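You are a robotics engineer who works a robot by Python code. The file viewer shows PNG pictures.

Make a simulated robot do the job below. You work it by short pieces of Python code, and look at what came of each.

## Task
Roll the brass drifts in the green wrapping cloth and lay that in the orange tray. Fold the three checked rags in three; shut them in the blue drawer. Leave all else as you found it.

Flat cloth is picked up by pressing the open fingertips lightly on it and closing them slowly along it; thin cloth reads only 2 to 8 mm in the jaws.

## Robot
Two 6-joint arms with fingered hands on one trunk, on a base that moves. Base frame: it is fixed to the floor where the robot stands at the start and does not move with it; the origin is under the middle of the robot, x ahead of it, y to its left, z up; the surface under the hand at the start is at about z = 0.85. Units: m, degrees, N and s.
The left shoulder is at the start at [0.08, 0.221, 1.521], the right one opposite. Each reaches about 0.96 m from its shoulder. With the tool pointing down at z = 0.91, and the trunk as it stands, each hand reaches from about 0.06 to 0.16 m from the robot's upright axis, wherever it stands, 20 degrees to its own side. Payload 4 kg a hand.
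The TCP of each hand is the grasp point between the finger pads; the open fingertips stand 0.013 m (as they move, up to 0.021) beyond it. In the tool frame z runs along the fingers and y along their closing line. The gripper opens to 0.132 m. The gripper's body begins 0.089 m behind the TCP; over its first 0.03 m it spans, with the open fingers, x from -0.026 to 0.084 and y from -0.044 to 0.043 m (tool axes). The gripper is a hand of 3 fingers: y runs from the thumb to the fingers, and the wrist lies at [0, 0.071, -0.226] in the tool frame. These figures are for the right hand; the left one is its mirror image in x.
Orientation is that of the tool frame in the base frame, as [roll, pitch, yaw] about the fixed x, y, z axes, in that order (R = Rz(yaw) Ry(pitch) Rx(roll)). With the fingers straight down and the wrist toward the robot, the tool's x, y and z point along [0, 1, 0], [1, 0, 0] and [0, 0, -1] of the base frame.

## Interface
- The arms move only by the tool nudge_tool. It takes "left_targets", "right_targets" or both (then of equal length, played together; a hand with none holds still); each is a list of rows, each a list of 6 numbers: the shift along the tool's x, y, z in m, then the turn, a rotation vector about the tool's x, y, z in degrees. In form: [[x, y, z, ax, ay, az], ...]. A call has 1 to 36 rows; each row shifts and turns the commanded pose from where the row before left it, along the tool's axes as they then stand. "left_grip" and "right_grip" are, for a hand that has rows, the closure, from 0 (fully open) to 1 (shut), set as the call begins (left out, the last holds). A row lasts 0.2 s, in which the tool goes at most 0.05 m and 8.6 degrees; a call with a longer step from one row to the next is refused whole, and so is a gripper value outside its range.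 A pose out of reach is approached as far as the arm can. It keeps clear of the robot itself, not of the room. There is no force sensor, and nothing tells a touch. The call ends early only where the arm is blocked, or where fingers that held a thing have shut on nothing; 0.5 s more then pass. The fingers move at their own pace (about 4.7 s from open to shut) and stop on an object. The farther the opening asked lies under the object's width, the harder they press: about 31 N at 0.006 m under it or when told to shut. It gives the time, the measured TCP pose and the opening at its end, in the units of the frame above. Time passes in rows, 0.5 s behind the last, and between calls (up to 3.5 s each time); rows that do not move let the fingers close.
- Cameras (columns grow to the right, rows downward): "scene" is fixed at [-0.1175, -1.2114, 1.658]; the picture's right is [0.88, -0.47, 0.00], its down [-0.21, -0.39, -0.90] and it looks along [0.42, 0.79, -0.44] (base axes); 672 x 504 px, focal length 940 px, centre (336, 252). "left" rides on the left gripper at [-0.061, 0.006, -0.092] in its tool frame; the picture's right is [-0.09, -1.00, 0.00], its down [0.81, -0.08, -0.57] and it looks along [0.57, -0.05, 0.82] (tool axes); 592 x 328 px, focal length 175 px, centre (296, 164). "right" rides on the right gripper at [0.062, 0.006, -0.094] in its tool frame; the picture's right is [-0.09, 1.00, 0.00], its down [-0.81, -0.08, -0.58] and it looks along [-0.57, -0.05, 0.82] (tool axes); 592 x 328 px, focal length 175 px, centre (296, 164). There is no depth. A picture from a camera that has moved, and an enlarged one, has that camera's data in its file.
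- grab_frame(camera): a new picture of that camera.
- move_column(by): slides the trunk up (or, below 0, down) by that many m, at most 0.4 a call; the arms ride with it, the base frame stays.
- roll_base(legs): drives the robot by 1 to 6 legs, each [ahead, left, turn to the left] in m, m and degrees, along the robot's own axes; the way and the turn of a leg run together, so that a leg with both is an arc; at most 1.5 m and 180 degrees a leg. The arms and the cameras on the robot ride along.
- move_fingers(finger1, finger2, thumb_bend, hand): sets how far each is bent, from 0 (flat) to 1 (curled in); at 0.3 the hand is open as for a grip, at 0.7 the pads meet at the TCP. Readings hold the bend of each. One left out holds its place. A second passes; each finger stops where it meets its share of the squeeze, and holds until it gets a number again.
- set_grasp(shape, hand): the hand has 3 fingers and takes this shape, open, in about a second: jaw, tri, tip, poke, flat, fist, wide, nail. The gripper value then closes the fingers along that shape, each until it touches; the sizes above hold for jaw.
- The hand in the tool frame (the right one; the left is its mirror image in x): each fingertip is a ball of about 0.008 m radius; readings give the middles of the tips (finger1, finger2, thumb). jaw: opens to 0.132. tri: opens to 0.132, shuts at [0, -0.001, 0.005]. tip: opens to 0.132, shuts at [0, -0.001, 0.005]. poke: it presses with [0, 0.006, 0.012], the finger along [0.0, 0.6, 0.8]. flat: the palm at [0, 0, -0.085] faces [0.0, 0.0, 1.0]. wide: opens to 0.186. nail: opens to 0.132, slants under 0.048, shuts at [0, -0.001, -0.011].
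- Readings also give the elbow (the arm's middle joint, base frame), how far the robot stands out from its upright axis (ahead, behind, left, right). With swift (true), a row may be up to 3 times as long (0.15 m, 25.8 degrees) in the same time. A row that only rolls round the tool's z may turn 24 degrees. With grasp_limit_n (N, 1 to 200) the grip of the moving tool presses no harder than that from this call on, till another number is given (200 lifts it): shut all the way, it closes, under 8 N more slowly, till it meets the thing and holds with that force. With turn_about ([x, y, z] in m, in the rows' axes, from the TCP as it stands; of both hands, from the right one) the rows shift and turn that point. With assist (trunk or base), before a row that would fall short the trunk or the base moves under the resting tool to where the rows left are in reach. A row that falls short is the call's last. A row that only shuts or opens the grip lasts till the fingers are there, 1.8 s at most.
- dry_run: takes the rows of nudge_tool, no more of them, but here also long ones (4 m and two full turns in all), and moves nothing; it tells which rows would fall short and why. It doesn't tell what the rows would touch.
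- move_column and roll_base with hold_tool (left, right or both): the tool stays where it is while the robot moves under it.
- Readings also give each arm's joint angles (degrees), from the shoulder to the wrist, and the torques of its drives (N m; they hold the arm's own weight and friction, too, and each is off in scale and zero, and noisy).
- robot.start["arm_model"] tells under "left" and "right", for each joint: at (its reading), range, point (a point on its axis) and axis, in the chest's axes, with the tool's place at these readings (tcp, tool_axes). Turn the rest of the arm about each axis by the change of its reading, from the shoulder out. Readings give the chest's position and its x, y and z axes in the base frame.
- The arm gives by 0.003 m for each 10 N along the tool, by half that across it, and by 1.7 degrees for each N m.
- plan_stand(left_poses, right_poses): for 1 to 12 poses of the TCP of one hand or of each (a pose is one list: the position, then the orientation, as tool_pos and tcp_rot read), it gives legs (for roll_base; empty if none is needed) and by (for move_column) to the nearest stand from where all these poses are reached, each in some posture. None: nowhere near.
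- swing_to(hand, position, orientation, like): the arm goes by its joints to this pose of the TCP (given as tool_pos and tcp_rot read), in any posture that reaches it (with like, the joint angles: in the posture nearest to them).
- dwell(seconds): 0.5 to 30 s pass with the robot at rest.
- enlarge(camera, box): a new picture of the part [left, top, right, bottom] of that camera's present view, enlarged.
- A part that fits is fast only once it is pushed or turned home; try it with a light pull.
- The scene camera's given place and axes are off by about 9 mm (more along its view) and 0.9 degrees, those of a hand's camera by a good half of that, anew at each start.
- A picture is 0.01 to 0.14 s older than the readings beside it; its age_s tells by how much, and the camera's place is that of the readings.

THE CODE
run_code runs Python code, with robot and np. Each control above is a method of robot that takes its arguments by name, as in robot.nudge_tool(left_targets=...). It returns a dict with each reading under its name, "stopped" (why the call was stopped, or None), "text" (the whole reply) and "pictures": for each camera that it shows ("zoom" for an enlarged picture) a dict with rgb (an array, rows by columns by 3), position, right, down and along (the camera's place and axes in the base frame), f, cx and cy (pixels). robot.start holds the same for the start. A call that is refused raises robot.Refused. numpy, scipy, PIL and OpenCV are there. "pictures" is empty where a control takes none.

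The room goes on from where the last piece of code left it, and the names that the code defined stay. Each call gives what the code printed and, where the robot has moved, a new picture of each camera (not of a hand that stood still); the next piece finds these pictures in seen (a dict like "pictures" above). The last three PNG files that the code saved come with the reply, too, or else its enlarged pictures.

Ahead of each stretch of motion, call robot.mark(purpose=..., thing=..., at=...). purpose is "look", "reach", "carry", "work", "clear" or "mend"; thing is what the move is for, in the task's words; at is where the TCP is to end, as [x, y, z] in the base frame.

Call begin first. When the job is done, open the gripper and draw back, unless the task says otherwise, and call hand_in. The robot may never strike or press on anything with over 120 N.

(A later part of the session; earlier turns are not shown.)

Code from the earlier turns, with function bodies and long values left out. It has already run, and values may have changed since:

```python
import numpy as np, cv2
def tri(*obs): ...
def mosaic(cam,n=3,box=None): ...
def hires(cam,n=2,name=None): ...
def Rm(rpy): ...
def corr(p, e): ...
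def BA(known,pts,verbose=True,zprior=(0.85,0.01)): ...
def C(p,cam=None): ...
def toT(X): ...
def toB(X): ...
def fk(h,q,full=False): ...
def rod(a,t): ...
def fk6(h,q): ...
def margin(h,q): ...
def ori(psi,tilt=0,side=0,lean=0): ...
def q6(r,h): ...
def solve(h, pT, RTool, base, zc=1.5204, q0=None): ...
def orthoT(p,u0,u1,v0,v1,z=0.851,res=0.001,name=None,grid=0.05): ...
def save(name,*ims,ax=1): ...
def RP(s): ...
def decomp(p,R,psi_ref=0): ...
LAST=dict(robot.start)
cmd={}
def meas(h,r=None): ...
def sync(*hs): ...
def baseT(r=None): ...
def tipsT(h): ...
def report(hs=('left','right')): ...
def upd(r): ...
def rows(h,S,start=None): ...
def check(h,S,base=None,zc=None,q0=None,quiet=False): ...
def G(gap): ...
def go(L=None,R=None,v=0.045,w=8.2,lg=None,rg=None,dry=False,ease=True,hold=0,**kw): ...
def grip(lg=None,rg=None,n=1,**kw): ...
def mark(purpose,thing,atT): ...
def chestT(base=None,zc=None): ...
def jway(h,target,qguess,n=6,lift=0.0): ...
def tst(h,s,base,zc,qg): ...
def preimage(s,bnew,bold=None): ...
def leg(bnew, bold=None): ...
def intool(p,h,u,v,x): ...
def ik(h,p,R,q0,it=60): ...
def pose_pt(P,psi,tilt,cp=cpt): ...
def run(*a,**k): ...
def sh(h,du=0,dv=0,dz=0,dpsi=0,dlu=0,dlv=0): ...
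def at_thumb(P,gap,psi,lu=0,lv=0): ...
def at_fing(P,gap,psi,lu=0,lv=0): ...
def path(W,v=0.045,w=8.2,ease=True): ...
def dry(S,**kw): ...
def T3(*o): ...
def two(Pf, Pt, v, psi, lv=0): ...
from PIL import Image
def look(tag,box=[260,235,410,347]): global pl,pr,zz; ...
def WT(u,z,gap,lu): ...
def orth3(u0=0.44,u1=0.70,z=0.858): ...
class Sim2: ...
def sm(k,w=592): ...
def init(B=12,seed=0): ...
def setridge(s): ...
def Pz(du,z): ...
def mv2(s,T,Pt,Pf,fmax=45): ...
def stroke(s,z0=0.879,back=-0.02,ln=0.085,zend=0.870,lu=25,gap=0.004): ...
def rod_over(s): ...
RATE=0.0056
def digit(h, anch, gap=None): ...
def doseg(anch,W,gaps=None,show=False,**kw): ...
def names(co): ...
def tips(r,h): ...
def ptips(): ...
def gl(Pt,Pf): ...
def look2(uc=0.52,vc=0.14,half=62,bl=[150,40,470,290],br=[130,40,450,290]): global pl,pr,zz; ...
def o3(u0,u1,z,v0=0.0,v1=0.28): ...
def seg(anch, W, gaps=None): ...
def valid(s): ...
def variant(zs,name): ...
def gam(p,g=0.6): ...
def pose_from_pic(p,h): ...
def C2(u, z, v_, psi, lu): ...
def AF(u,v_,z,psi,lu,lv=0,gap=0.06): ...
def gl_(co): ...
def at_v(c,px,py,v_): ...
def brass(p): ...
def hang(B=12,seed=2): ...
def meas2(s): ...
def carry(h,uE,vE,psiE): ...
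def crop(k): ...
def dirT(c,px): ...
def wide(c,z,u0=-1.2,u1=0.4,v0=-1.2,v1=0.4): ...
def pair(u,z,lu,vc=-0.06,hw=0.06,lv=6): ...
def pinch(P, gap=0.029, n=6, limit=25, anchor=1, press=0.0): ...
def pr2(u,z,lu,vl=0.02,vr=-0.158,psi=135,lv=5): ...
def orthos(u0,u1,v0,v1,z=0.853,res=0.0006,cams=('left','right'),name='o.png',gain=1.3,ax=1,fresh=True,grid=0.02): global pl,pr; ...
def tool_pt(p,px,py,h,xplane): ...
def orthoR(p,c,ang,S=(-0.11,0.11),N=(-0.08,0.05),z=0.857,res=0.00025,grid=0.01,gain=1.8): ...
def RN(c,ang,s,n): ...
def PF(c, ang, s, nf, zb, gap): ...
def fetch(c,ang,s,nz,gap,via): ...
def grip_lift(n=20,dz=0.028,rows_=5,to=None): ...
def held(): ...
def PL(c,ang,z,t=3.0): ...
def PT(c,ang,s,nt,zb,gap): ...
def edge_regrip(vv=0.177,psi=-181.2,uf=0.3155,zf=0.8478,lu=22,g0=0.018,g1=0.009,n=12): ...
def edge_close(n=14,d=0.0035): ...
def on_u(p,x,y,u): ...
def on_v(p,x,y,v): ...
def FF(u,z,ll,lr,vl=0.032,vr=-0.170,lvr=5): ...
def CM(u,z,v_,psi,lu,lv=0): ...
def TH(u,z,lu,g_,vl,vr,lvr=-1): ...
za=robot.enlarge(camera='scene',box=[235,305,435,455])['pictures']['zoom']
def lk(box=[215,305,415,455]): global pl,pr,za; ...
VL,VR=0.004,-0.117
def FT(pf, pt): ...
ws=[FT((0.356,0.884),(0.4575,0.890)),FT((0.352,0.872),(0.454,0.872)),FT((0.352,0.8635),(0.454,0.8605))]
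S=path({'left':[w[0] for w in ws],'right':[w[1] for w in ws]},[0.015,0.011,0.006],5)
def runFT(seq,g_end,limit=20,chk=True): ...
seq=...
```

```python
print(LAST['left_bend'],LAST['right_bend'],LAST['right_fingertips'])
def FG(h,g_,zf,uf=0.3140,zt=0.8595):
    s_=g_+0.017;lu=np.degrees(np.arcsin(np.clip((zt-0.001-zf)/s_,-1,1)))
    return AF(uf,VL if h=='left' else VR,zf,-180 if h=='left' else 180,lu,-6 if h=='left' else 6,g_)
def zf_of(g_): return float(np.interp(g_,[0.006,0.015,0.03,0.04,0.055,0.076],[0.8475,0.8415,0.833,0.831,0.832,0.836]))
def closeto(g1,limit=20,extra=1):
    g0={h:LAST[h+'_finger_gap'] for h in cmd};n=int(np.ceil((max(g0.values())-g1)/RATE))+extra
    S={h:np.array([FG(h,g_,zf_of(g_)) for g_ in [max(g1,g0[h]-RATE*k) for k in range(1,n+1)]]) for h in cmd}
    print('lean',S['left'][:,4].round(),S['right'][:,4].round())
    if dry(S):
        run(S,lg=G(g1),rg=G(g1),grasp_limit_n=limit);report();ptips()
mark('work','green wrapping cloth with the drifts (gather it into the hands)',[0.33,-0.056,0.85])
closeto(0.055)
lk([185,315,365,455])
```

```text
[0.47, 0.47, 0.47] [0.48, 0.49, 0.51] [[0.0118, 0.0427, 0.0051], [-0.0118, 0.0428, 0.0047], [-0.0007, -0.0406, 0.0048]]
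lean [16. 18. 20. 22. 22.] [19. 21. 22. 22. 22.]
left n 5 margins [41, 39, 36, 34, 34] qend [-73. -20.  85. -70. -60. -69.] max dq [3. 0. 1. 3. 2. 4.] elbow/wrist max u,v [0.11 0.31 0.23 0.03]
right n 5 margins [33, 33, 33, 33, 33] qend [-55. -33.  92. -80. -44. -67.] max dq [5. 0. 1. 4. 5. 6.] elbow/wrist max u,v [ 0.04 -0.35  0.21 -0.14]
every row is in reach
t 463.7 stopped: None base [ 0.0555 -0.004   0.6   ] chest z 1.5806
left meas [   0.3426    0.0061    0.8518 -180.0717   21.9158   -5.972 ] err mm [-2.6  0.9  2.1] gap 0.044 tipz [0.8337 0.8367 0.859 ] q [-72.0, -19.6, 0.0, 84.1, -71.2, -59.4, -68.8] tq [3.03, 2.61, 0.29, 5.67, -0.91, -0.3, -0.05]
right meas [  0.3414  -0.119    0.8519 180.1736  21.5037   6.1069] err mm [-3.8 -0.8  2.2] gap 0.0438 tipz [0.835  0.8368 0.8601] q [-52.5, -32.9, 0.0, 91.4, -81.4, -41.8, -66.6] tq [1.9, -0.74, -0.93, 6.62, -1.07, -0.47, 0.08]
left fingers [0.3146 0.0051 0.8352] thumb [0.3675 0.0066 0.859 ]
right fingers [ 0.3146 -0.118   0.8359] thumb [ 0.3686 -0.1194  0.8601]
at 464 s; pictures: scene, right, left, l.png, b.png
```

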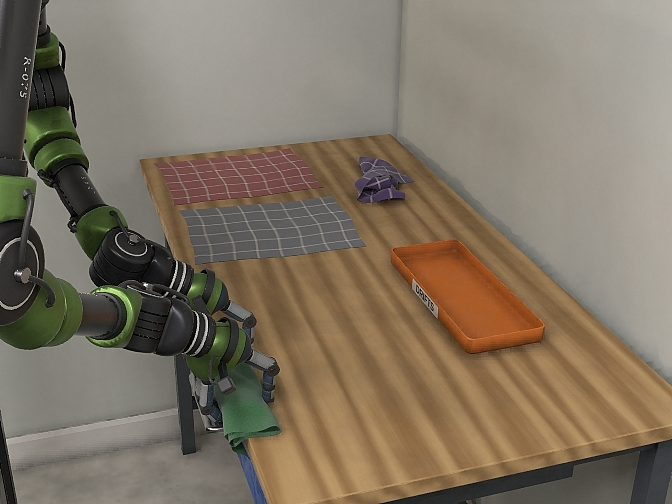

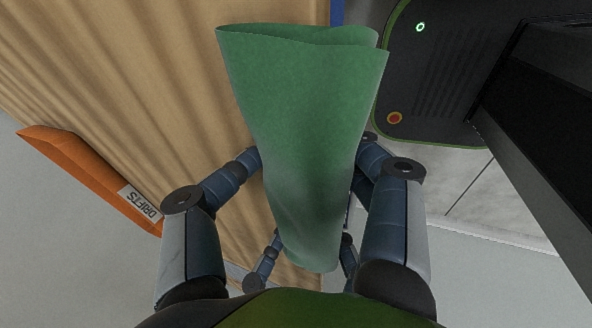

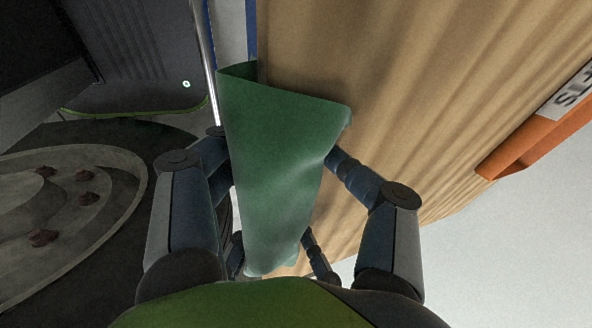

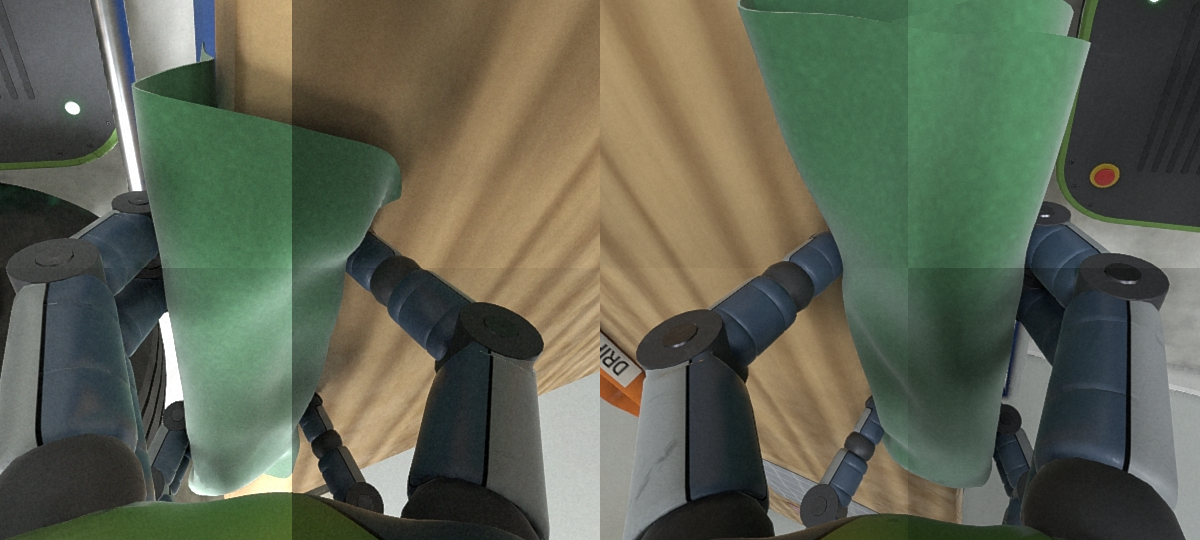

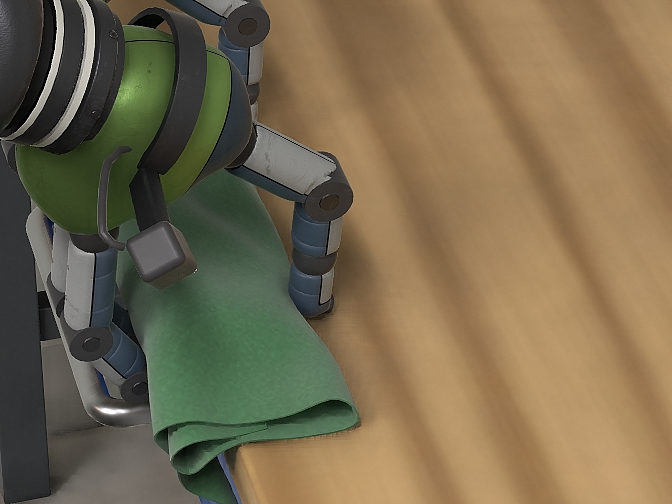

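```python
for h in cmd: print(LAST[h+'_bend'],LAST[h+'_fingertips'])
def FG(h,g_,zf,uf=0.3128,zt=0.8600):
    s_=g_+0.017;lu=np.degrees(np.arcsin(np.clip((zt-0.001-zf)/s_,-1,1)))
    return AF(uf,VL if h=='left' else VR,zf,-180 if h=='left' else 180,lu,-6 if h=='left' else 6,g_)
def zf_of(g_): return float(np.interp(g_,[0.006,0.015,0.03,0.04,0.055,0.076],[0.8475,0.8420,0.8340,0.8325,0.832,0.836]))
closeto(0.028)
for h in cmd: print(LAST[h+'_bend'],LAST[h+'_fingertips'])
lk([185,330,335,470])
```

```text
[0.55, 0.56, 0.58] [[-0.0121, 0.0323, 0.0053], [0.0119, 0.0321, 0.0047], [-0.0003, -0.0258, 0.0026]]
[0.56, 0.56, 0.57] [[0.0116, 0.0303, 0.005], [-0.0114, 0.0314, 0.0052], [0.0002, -0.0283, 0.0023]]
lean [28. 31. 32. 32.] [28. 31. 32. 32.]
left n 4 margins [25, 22, 20, 20] qend [-87. -19.  78. -78. -75. -56.] max dq [3. 1. 2. 1. 3. 3.] elbow/wrist max u,v [0.13 0.31 0.17 0.03]
right n 4 margins [33, 28, 24, 24] qend [-83. -32.  85. -81. -72. -50.] max dq [7. 0. 2. 1. 6. 3.] elbow/wrist max u,v [ 0.12 -0.39  0.17 -0.14]
every row is in reach
t 469.1 stopped: None base [ 0.0555 -0.004   0.6   ] chest z 1.5806
left meas [   0.3275    0.0058    0.8523 -180.0373   32.384    -6.0378] err mm [-1.2  0.7  1.3] gap 0.0235 tipz [0.8382 0.8396 0.858 ] q [-85.5, -17.9, 0.0, 77.0, -78.9, -74.1, -56.0] tq [1.75, 1.09, 0.42, 5.77, -0.88, -0.53, 0.05]
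right meas [  0.3267  -0.1186   0.852  180.2026  32.4617   6.2391] err mm [-2.1 -0.4  1. ] gap 0.0262 tipz [0.84   0.84   0.8594] q [-80.8, -31.8, 0.0, 84.2, -83.3, -69.7, -49.5] tq [2.0, -3.75, 0.78, 5.59, -1.4, -0.84, 0.16]
left fingers [0.3143 0.0049 0.8389] thumb [0.3414 0.0062 0.858 ]
right fingers [ 0.313  -0.1177  0.84  ] thumb [ 0.3425 -0.1192  0.8594]
[0.65, 0.64, 0.64] [[-0.0125, 0.018, 0.0038], [0.0124, 0.0187, 0.0047], [-0.0003, -0.0148, 0.0026]]
[0.65, 0.64, 0.63] [[0.0123, 0.017, 0.002], [-0.0125, 0.019, 0.0037], [0.0004, -0.0174, 0.0022]]
at 470 s; pictures: scene, right, left, l.png, b.png
```

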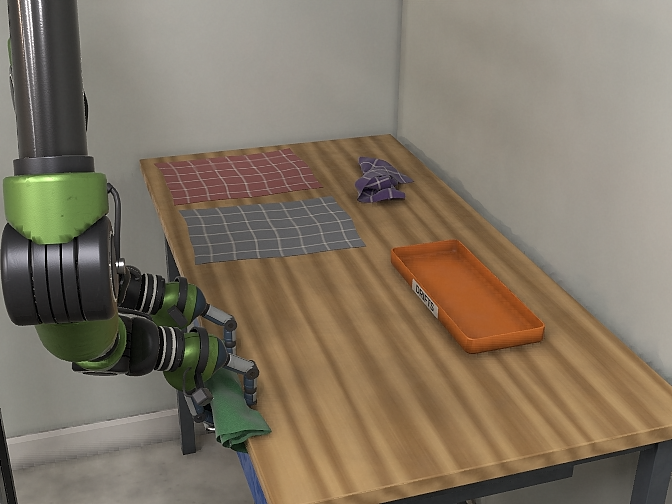

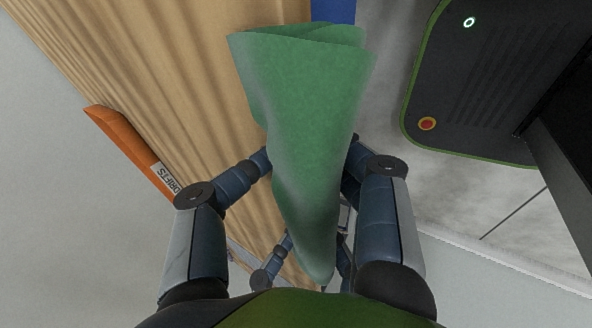

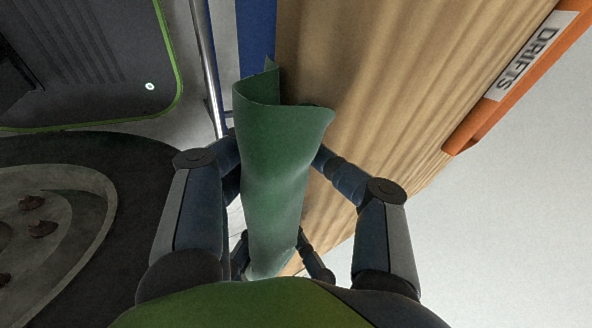

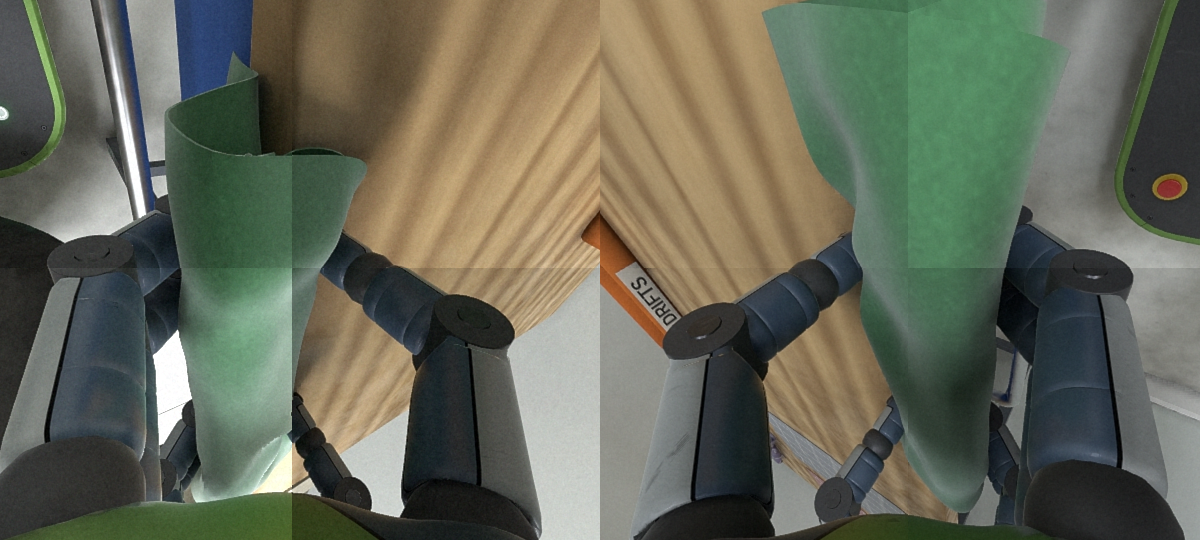

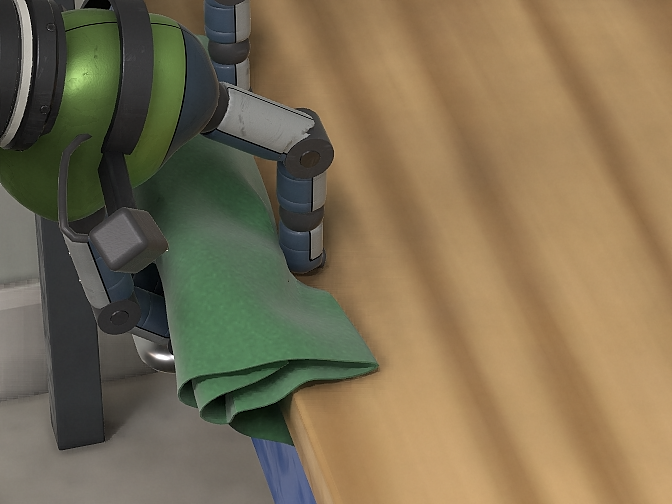

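```python
S={h:np.array([FG(h,g_,zf_of(g_)) for g_ in [0.021,0.016,0.012,0.010,0.010,0.010]]) for h in cmd}
if dry(S):
    run(S,lg=1.0,rg=1.0,grasp_limit_n=25);report();ptips()
for h in cmd: print(LAST[h+'_bend'],LAST[h+'_fingertips'])
lk([185,330,335,470])
```

```text
left n 6 margins [19, 18, 18, 18, 18, 18] qend [-89. -19.  81. -76. -76. -58.] max dq [1. 0. 1. 1. 1. 1.] elbow/wrist max u,v [0.13 0.31 0.15 0.03]
right n 6 margins [22, 20, 20, 21, 21, 21] qend [-86. -33.  87. -78. -74. -51.] max dq [1. 0. 1. 1. 1. 1.] elbow/wrist max u,v [ 0.13 -0.39  0.15 -0.14]
every row is in reach
t 472.1 stopped: None base [ 0.0555 -0.0039  0.6   ] chest z 1.5805
left meas [   0.3224    0.0062    0.8544 -180.13     31.1827   -5.9586] err mm [ 1.   1.4 -1.6] gap 0.0173 tipz [0.843  0.8418 0.8596] q [-86.4, -18.6, 0.0, 78.8, -77.1, -74.5, -57.3] tq [0.36, 2.14, 0.0, 7.42, -1.23, -0.71, 0.03]
right meas [  0.3208  -0.1185   0.8552 180.2248  31.2724   6.0124] err mm [-0.6 -0.7 -0.8] gap 0.0194 tipz [0.8467 0.8446 0.8605] q [-83.5, -32.6, 0.0, 86.1, -80.2, -71.5, -50.9] tq [0.49, -3.21, -0.63, 6.8, -2.1, -1.17, 0.13]
left fingers [0.3103 0.0055 0.8424] thumb [0.3361 0.0061 0.8596]
right fingers [ 0.3109 -0.118   0.8456] thumb [ 0.3319 -0.1181  0.8605]
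[0.67, 0.64, 0.66] [[-0.0119, 0.0145, 0.0032], [0.0118, 0.0185, 0.0049], [0.0002, -0.0144, 0.0027]]
[0.69, 0.66, 0.65] [[0.0124, 0.0111, 0.0018], [-0.0123, 0.0158, 0.0043], [-0.0006, -0.0123, 0.0013]]
at 473 s; pictures: scene, right, left, l.png, b.png
```

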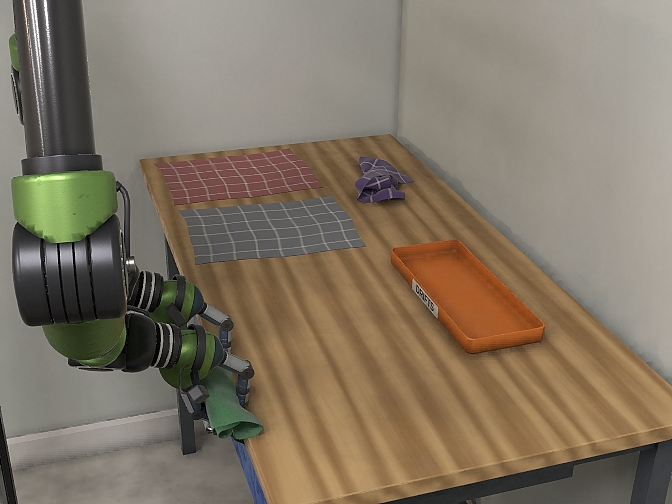

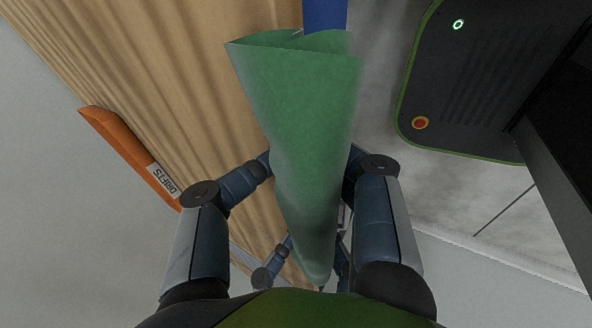

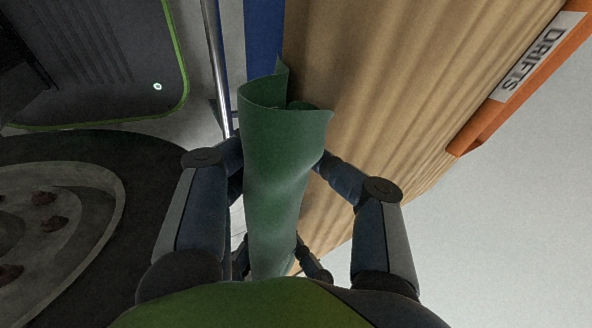

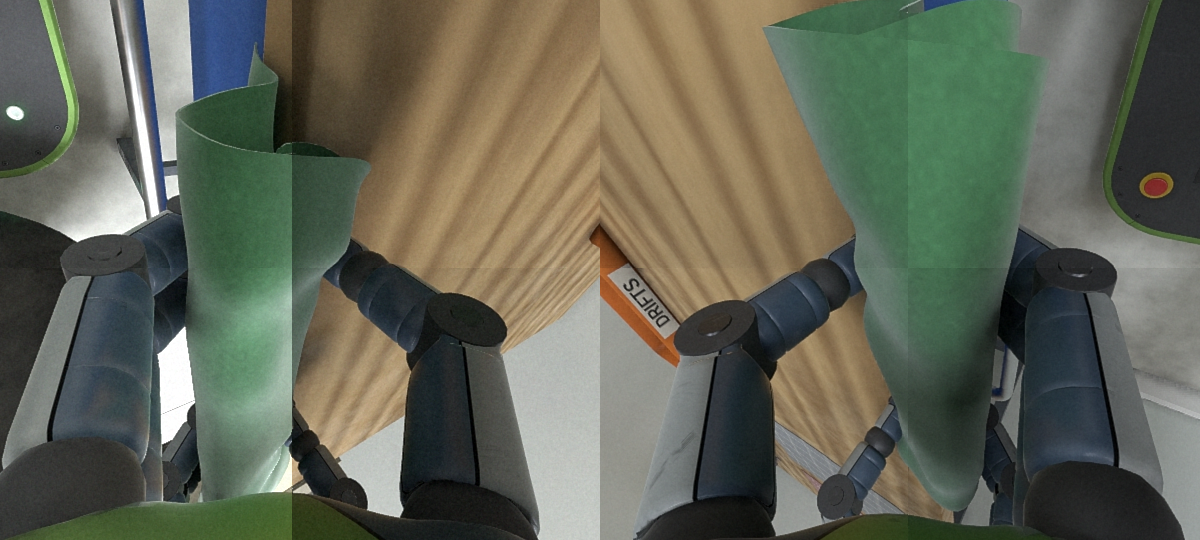

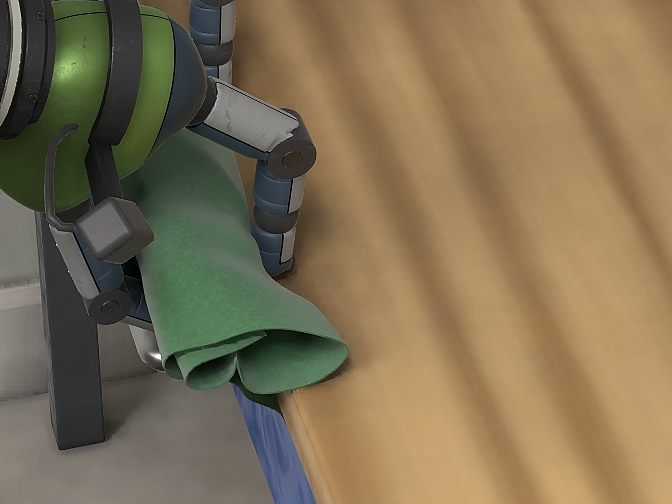

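```python
mark('carry','green wrapping cloth with the drifts to the orange tray',[0.776,0.075,0.87])
W=lambda h:[sh(h,dz=0.014),sh(h,dz=0.028,du=0.008),sh(h,dz=0.040,du=0.040,dlu=-1)]
go(W('left'),W('right'),v=[0.004,0.006,0.01])
report();ptips()
for h in cmd: print(LAST[h+'_bend'],LAST[h+'_fingertips'])
lk([200,310,350,450])
```

```text
t 475.2 stopped: None base [ 0.0555 -0.0039  0.6   ] chest z 1.5805
left meas [   0.3623    0.006     0.8955 -180.2201   29.9816   -5.8759] err mm [ 0.9  1.2 -0.5] gap 0.012 tipz [0.889  0.8887 0.8989] q [-74.2, -21.4, 0.0, 89.4, -77.6, -65.0, -68.5] tq [1.45, 1.39, 0.04, 8.58, -1.26, -0.62, -0.15]
right meas [  0.3615  -0.1179   0.8965 180.0338  30.0892   6.0945] err mm [ 0.2 -0.   0.5] gap 0.0154 tipz [0.8909 0.8907 0.9011] q [-57.2, -35.1, 0.0, 96.6, -87.6, -49.7, -62.7] tq [1.69, -3.44, -0.8, 8.03, -1.37, -0.75, 0.07]
left fingers [0.3556 0.0059 0.8889] thumb [0.3676 0.006  0.8989]
right fingers [ 0.3542 -0.1174  0.8908] thumb [ 0.3671 -0.1184  0.9011]
[0.71, 0.69, 0.68] [[-0.0124, 0.0066, 0.0023], [0.0118, 0.0115, 0.0025], [0.0002, -0.0063, -0.0003]]
[0.71, 0.7, 0.67] [[0.012, 0.0073, 0.0009], [-0.0123, 0.0111, 0.0017], [0.0002, -0.0071, -0.0012]]
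at 476 s; pictures: scene, right, left, l.png, b.png
```

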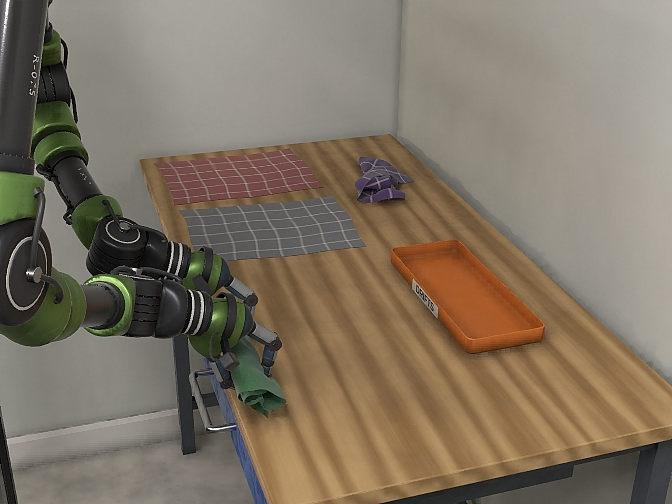

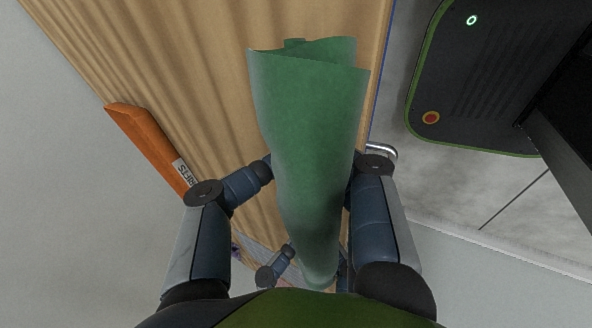

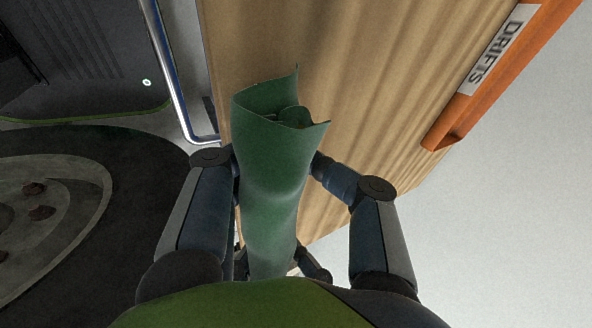

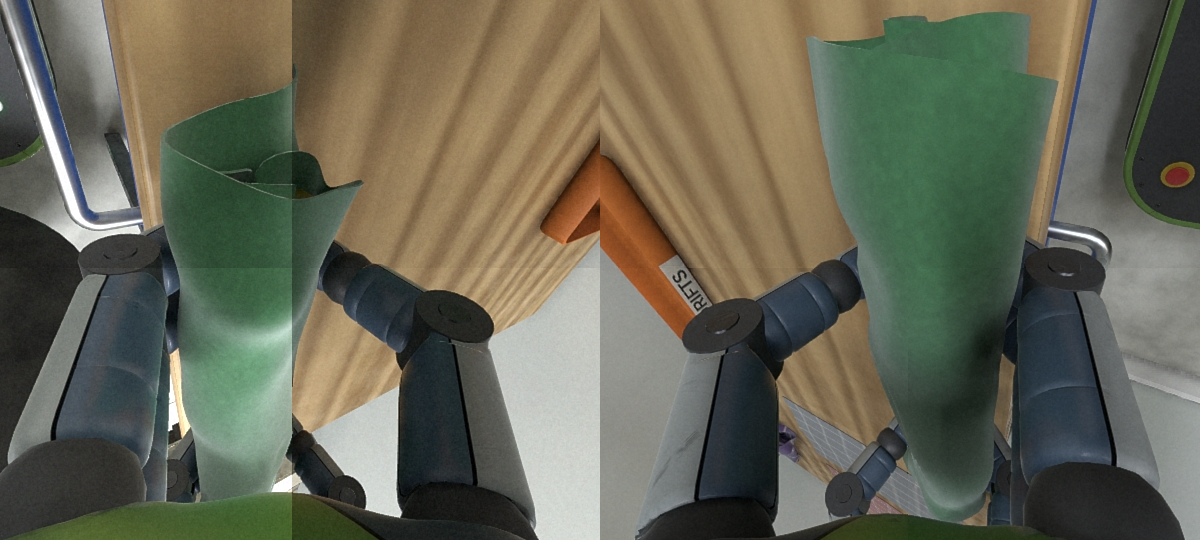

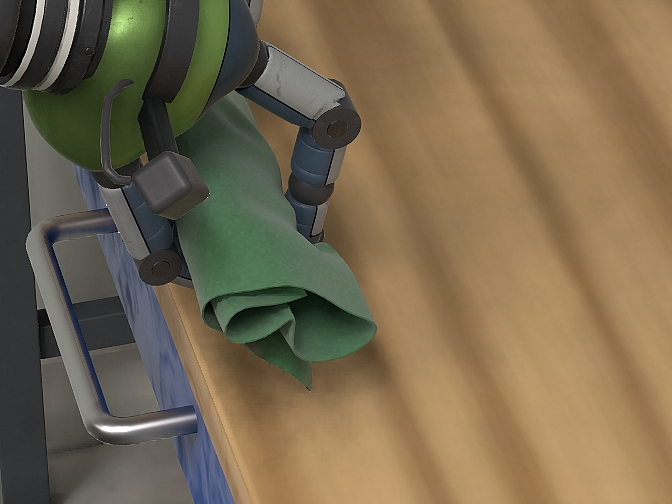

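```python
a=robot.enlarge(camera='left',box=[240,70,350,150])['pictures']['zoom']
b_=robot.enlarge(camera='right',box=[235,20,385,120])['pictures']['zoom']
Image.fromarray(gam(np.hstack([a['rgb'],b_['rgb']]),0.6) if 'gam' in globals() else np.hstack([a['rgb'],b_['rgb']])).save('l.png')
za=robot.enlarge(camera='scene',box=[205,350,315,432])['pictures']['zoom'];Image.fromarray(np.clip(za['rgb']*1.5,0,255).astype(np.uint8)).save('b.png')
aC=C(a,'left')
```

```text
Traceback (most recent call last):
  File "code237", line 3, in <module>
    Image.fromarray(gam(np.hstack([a['rgb'],b_['rgb']]),0.6) if 'gam' in globals() else np.hstack([a['rgb'],b_['rgb']])).save('l.png')
                    ~~~^^^^^^^^^^^^^^^^^^^^^^^^^^^^^^^^^^^^^
  File "code126", line 3, in gam
    def gam(p,g=0.6): a=p['rgb'].astype(float); a=a/np.percentile(a,99.5); return (np.clip(a,0,1)**g*255).astype(np.uint8)
                        ~^^^^^^^
IndexError: only integers, slices (`:`), ellipsis (`...`), numpy.newaxis (`None`) and integer or boolean arrays are valid indices
at 476 s; pictures: 1329_zoom.png, 1330_zoom.png
```

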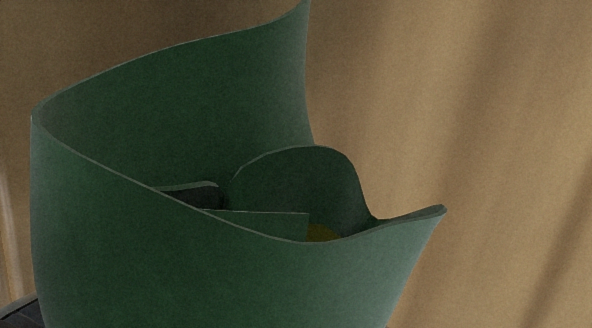

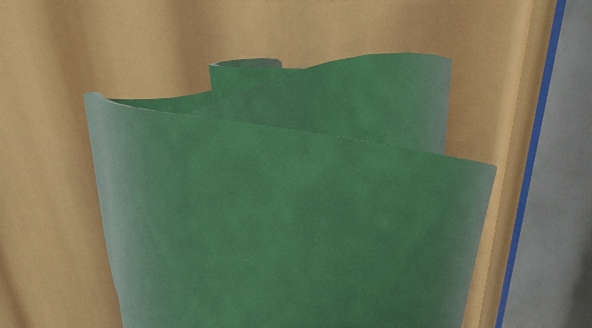

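```python
za=robot.enlarge(camera='scene',box=[205,335,315,425])['pictures']['zoom'];Image.fromarray(gam(za,0.7)).save('b.png')
aC=C(a,'left');print(toT(np.array(aC['position'])))
for v_ in (0.055,0.05,0.045,0.04,0.035): print(v_,on_v(aC,322,232,v_), 'corner of inner flap',on_v(aC,308,213,v_+0.005))
zb=C(za,'scene')
Image.fromarray(np.hstack([gam(a,0.6),gam(b_,0.6)])).save('l.png')
```

```text
[0.3059 0.0836 0.98  ]
0.055 [0.3369 0.055  0.9359] corner of inner flap [0.332  0.06   0.9409]
0.05 [0.3424 0.05   0.9282] corner of inner flap [0.3375 0.055  0.9326]
0.045 [0.3478 0.045  0.9205] corner of inner flap [0.343  0.05   0.9243]
0.04 [0.3532 0.04   0.9128] corner of inner flap [0.3485 0.045  0.916 ]
0.035 [0.3587 0.035  0.9051] corner of inner flap [0.3541 0.04   0.9078]
at 476 s; pictures: b.png, l.png
```

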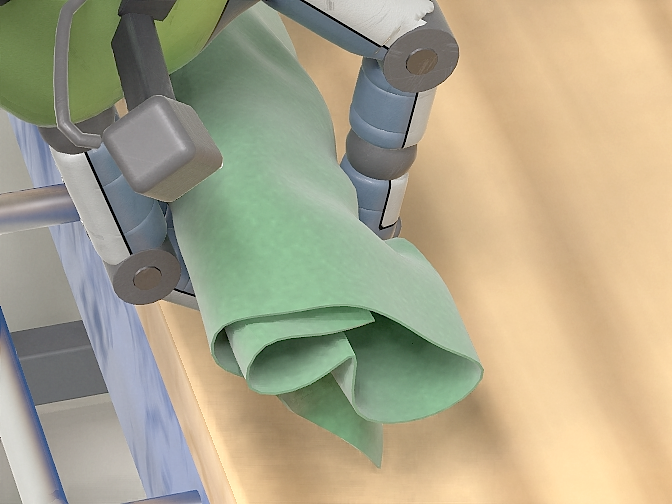

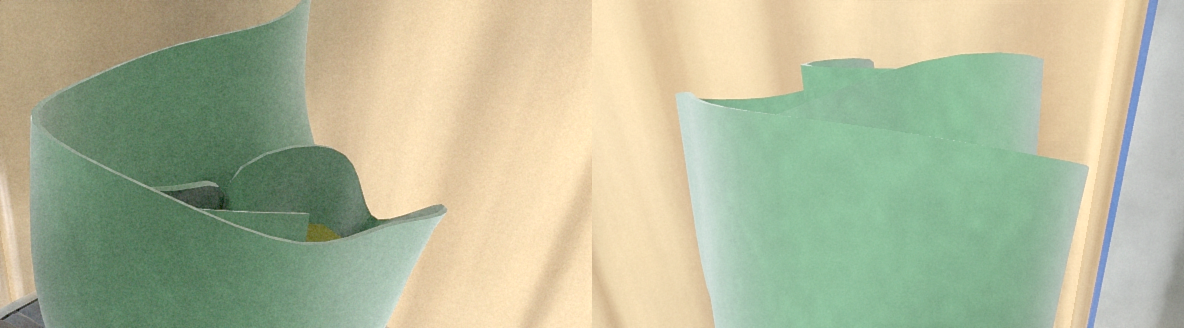

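```python
B2=[0.15,0.139,0.0]
for h,v_,ps_,lv in (('left',0.147,-180,-6),('right',0.026,180,6)):
    print([tst(h,AF(u,v_,z,ps_,lu,lv,0.0),B2,1.5805,[-20,10,70,-30,-50,-130]) for u,z,lu in [(0.785,0.92,18),(0.752,0.866,12),(0.78,0.866,0)]])
upd(robot.roll_base(legs=[leg(B2)]));sync();report();ptips()
for h in cmd: print(LAST[h+'_bend'],LAST[h+'_fingertips'])
s=robot.enlarge(camera='scene',box=[370,225,560,367])['pictures']['zoom'];Image.fromarray(s['rgb']).save('b.png');zt=s
```

```text
[(45, [-24, 15, 63, -39, -27, -127]), (48, [-25, 16, 54, -39, -25, -124]), (30, [-21, 32, 32, -21, -26, -141])]
[(16, [-11, 10, 70, -15, -23, -156]), (17, [-12, 11, 62, -14, -21, -155]), (6, [-10, 24, 44, -3, -29, -166])]
t 482.4 stopped: None base [ 0.1513  0.1424 -0.4   ] chest z 1.5805
left meas [   0.4565    0.1448    0.8953 -180.8149   30.0186   -6.1901] err mm [0. 0. 0.] gap 0.012 tipz [0.8888 0.8885 0.8987] q [-74.2, -21.3, 0.0, 89.4, -77.7, -65.0, -68.4] tq [1.28, 1.09, 0.23, 8.46, -1.24, -0.66, -0.1]
right meas [  0.454    0.0208   0.8964 179.3338  30.1614   5.7264] err mm [0. 0. 0.] gap 0.0154 tipz [0.8908 0.8906 0.901 ] q [-57.3, -35.1, 0.0, 96.6, -87.6, -49.8, -62.6] tq [0.48, -3.8, 0.17, 8.13, -1.21, -0.8, 0.06]
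left fingers [0.4498 0.1447 0.8887] thumb [0.4617 0.1447 0.8987]
right fingers [0.4467 0.0214 0.8907] thumb [0.4596 0.0202 0.901 ]
[0.71, 0.69, 0.68] [[-0.0124, 0.0066, 0.0023], [0.0118, 0.0115, 0.0025], [0.0002, -0.0063, -0.0003]]
[0.71, 0.7, 0.67] [[0.012, 0.0073, 0.0009], [-0.0123, 0.0111, 0.0017], [0.0002, -0.0071, -0.0012]]
at 482 s; pictures: scene, right, left, b.png
```

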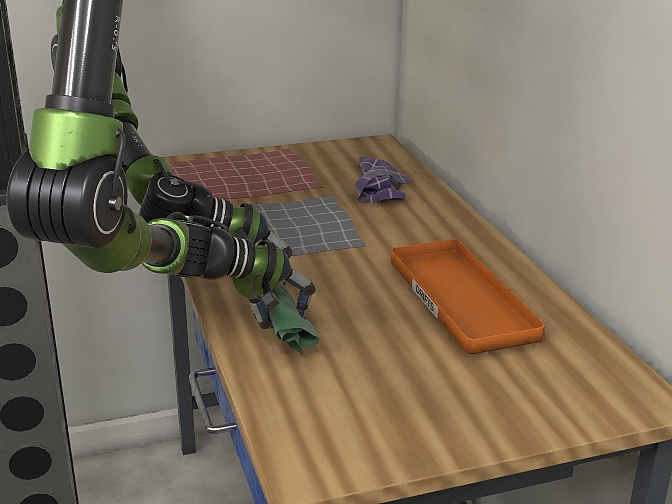

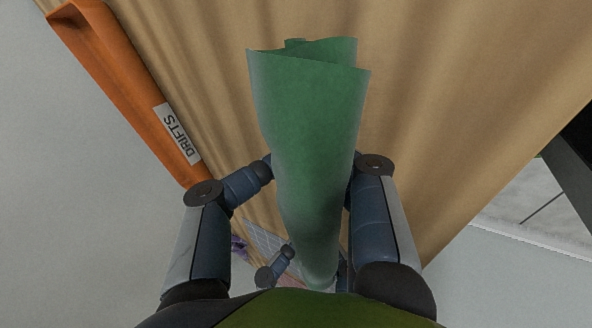

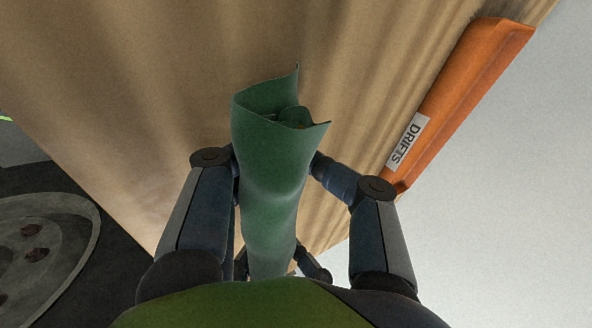

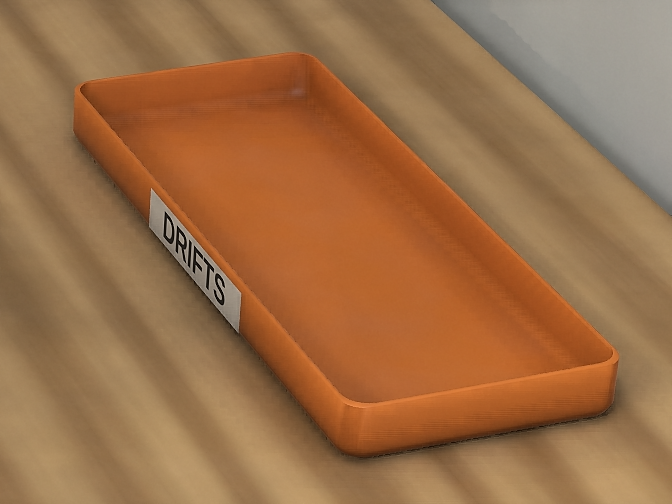

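```python
W=lambda h:[sh(h,du=0.08,dz=0.03,dlu=-2),sh(h,du=0.20,dz=0.052,dlu=-6,dv=0.002),sh(h,du=0.30,dz=0.048,dlu=-10,dv=0.003),sh(h,du=0.328,dz=0.026,dlu=-12,dv=0.003)]
S=path({'left':W('left'),'right':W('right')},[0.025,0.032,0.028,0.014],4)
if dry(S):
    run(S);report();ptips()
    lk([380,215,570,357])
    orthos(0.66,0.88,-0.13,0.28,z=0.88,res=0.0006,fresh=False,grid=0.02)
```

```text
left n 15 margins [34, 40, 45, 47, 49, 52, 54, 56, 56, 52, 48, 45, 44, 45, 46] qend [ -24.   14.   63.  -40.  -26. -126.] max dq [6. 4. 5. 6. 5. 7.] elbow/wrist max u,v [0.35 0.46 0.65 0.17]
right n 15 margins [30, 32, 33, 36, 39, 43, 46, 36, 30, 25, 21, 19, 18, 18, 18] qend [ -12.    8.   71.  -17.  -22. -154.] max dq [10.  5.  5. 13.  9. 14.] elbow/wrist max u,v [ 0.32 -0.06  0.65  0.  ]
every row is in reach
t 485.9 stopped: None base [ 0.1511  0.1421 -0.4   ] chest z 1.5805
left meas [   0.7854    0.1473    0.9212 -180.5383   18.3764   -6.1764] err mm [ 1.  -0.5 -0.1] gap 0.0118 tipz [0.9157 0.9166 0.9235] q [-24.4, 14.9, 0.0, 62.1, -41.7, -25.5, -124.0] tq [2.34, 16.59, 0.08, 10.03, -0.71, 0.6, -0.14]
right meas [  0.7835   0.0237   0.9223 179.1275  18.123    5.9271] err mm [ 1.5 -0.1 -0.1] gap 0.0136 tipz [0.9174 0.9175 0.9256] q [-11.6, 8.9, 0.0, 70.5, -17.3, -21.9, -152.8] tq [2.99, 19.6, -0.32, 9.34, -0.69, 0.88, -0.14]
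left fingers [0.7785 0.1473 0.9162] thumb [0.7913 0.1472 0.9235]
right fingers [0.7766 0.0243 0.9174] thumb [0.7899 0.0231 0.9256]
at 486 s; pictures: scene, right, left, l.png, b.png, o.png
```

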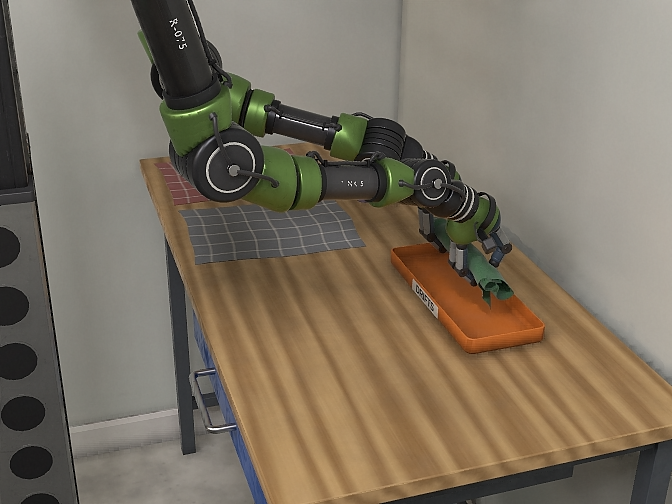

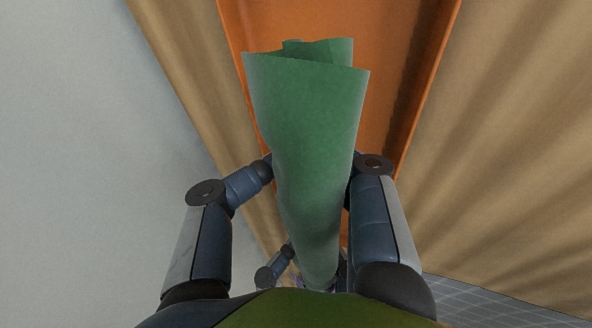

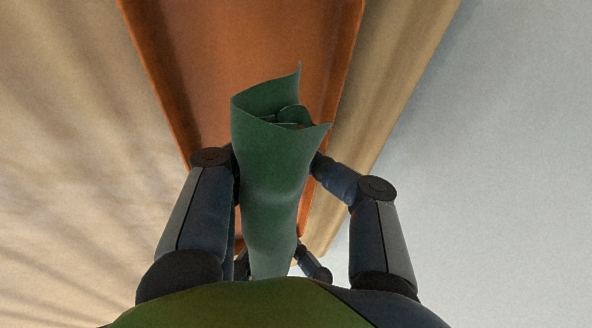

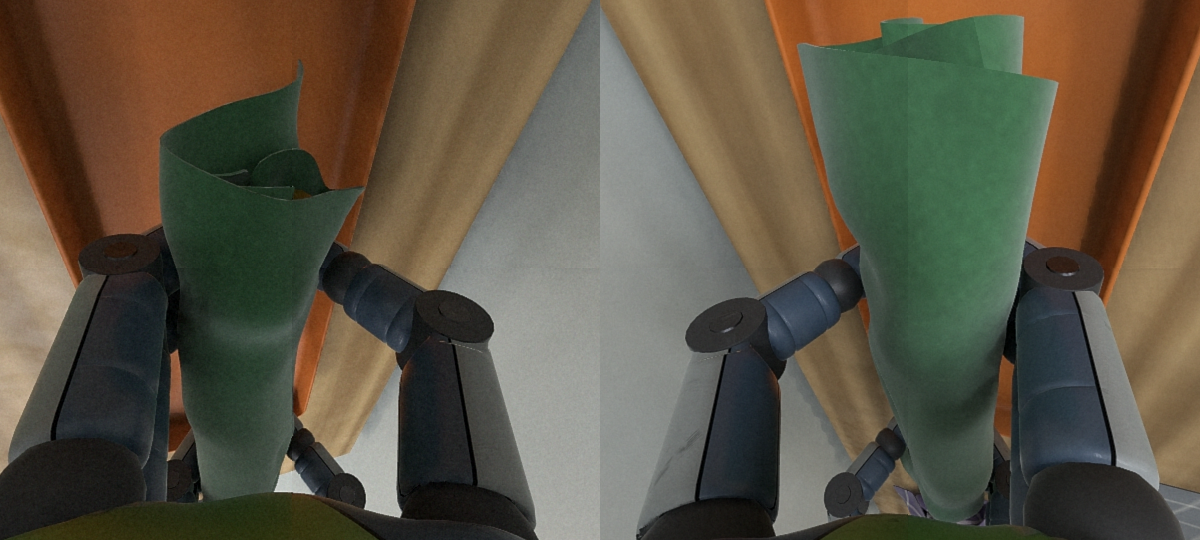

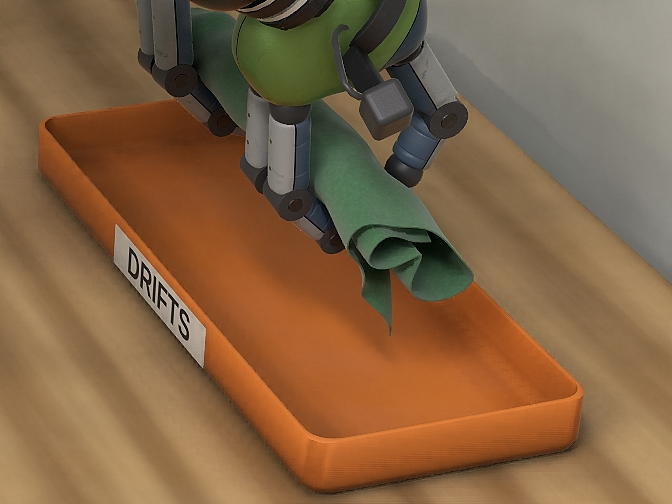

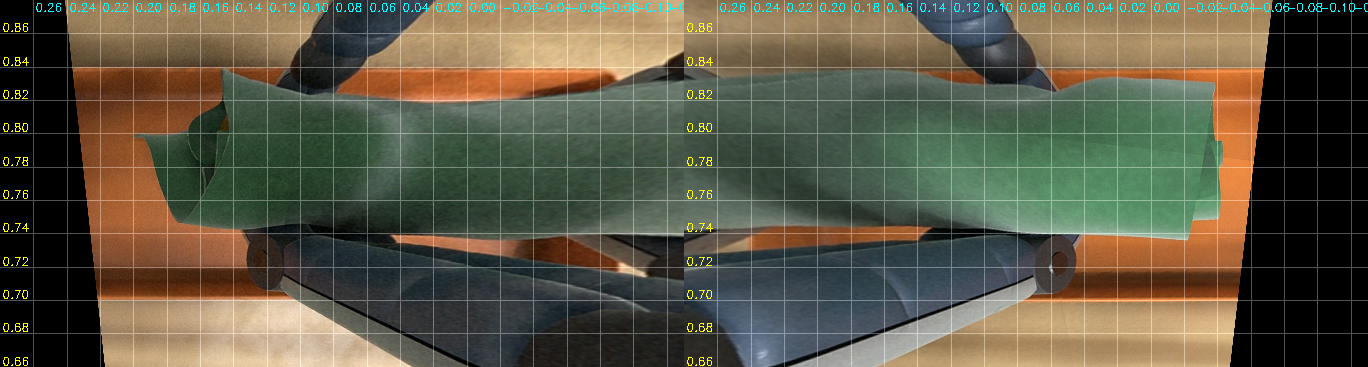

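```python
W=lambda h:[sh(h,du=0.004,dz=-0.022),sh(h,du=-0.008,dz=-0.036,dlu=-1),sh(h,du=-0.022,dz=-0.046,dlu=-3),sh(h,du=-0.024,dz=-0.0505,dlu=-4)]
go(W('left'),W('right'),v=[0.010,0.008,0.007,0.003],w=3)
report();ptips();lk([400,240,570,367])
```

```text
t 488.8 stopped: None base [ 0.1511  0.1421 -0.4   ] chest z 1.5805
left meas [   0.7607    0.1471    0.8709 -180.6749   13.8789   -6.1229] err mm [ 0.3 -0.7  0.1] gap 0.0118 tipz [0.8658 0.867  0.8727] q [-24.8, 16.7, 0.0, 52.0, -45.4, -22.2, -117.9] tq [3.32, 16.27, 0.14, 9.57, -0.55, 0.26, -0.21]
right meas [  0.7584   0.0232   0.8714 179.5193  14.1024   5.4376] err mm [ 0.4 -0.6 -0.5] gap 0.0112 tipz [0.867  0.8682 0.8736] q [-11.9, 9.9, 0.0, 61.7, -19.8, -18.4, -150.0] tq [3.08, 19.34, -1.37, 8.81, -0.53, 0.56, -0.12]
left fingers [0.7535 0.1471 0.8664] thumb [0.7668 0.1469 0.8727]
right fingers [0.7512 0.0235 0.8676] thumb [0.7652 0.023  0.8736]
at 489 s; pictures: scene, right, left, l.png, b.png
```

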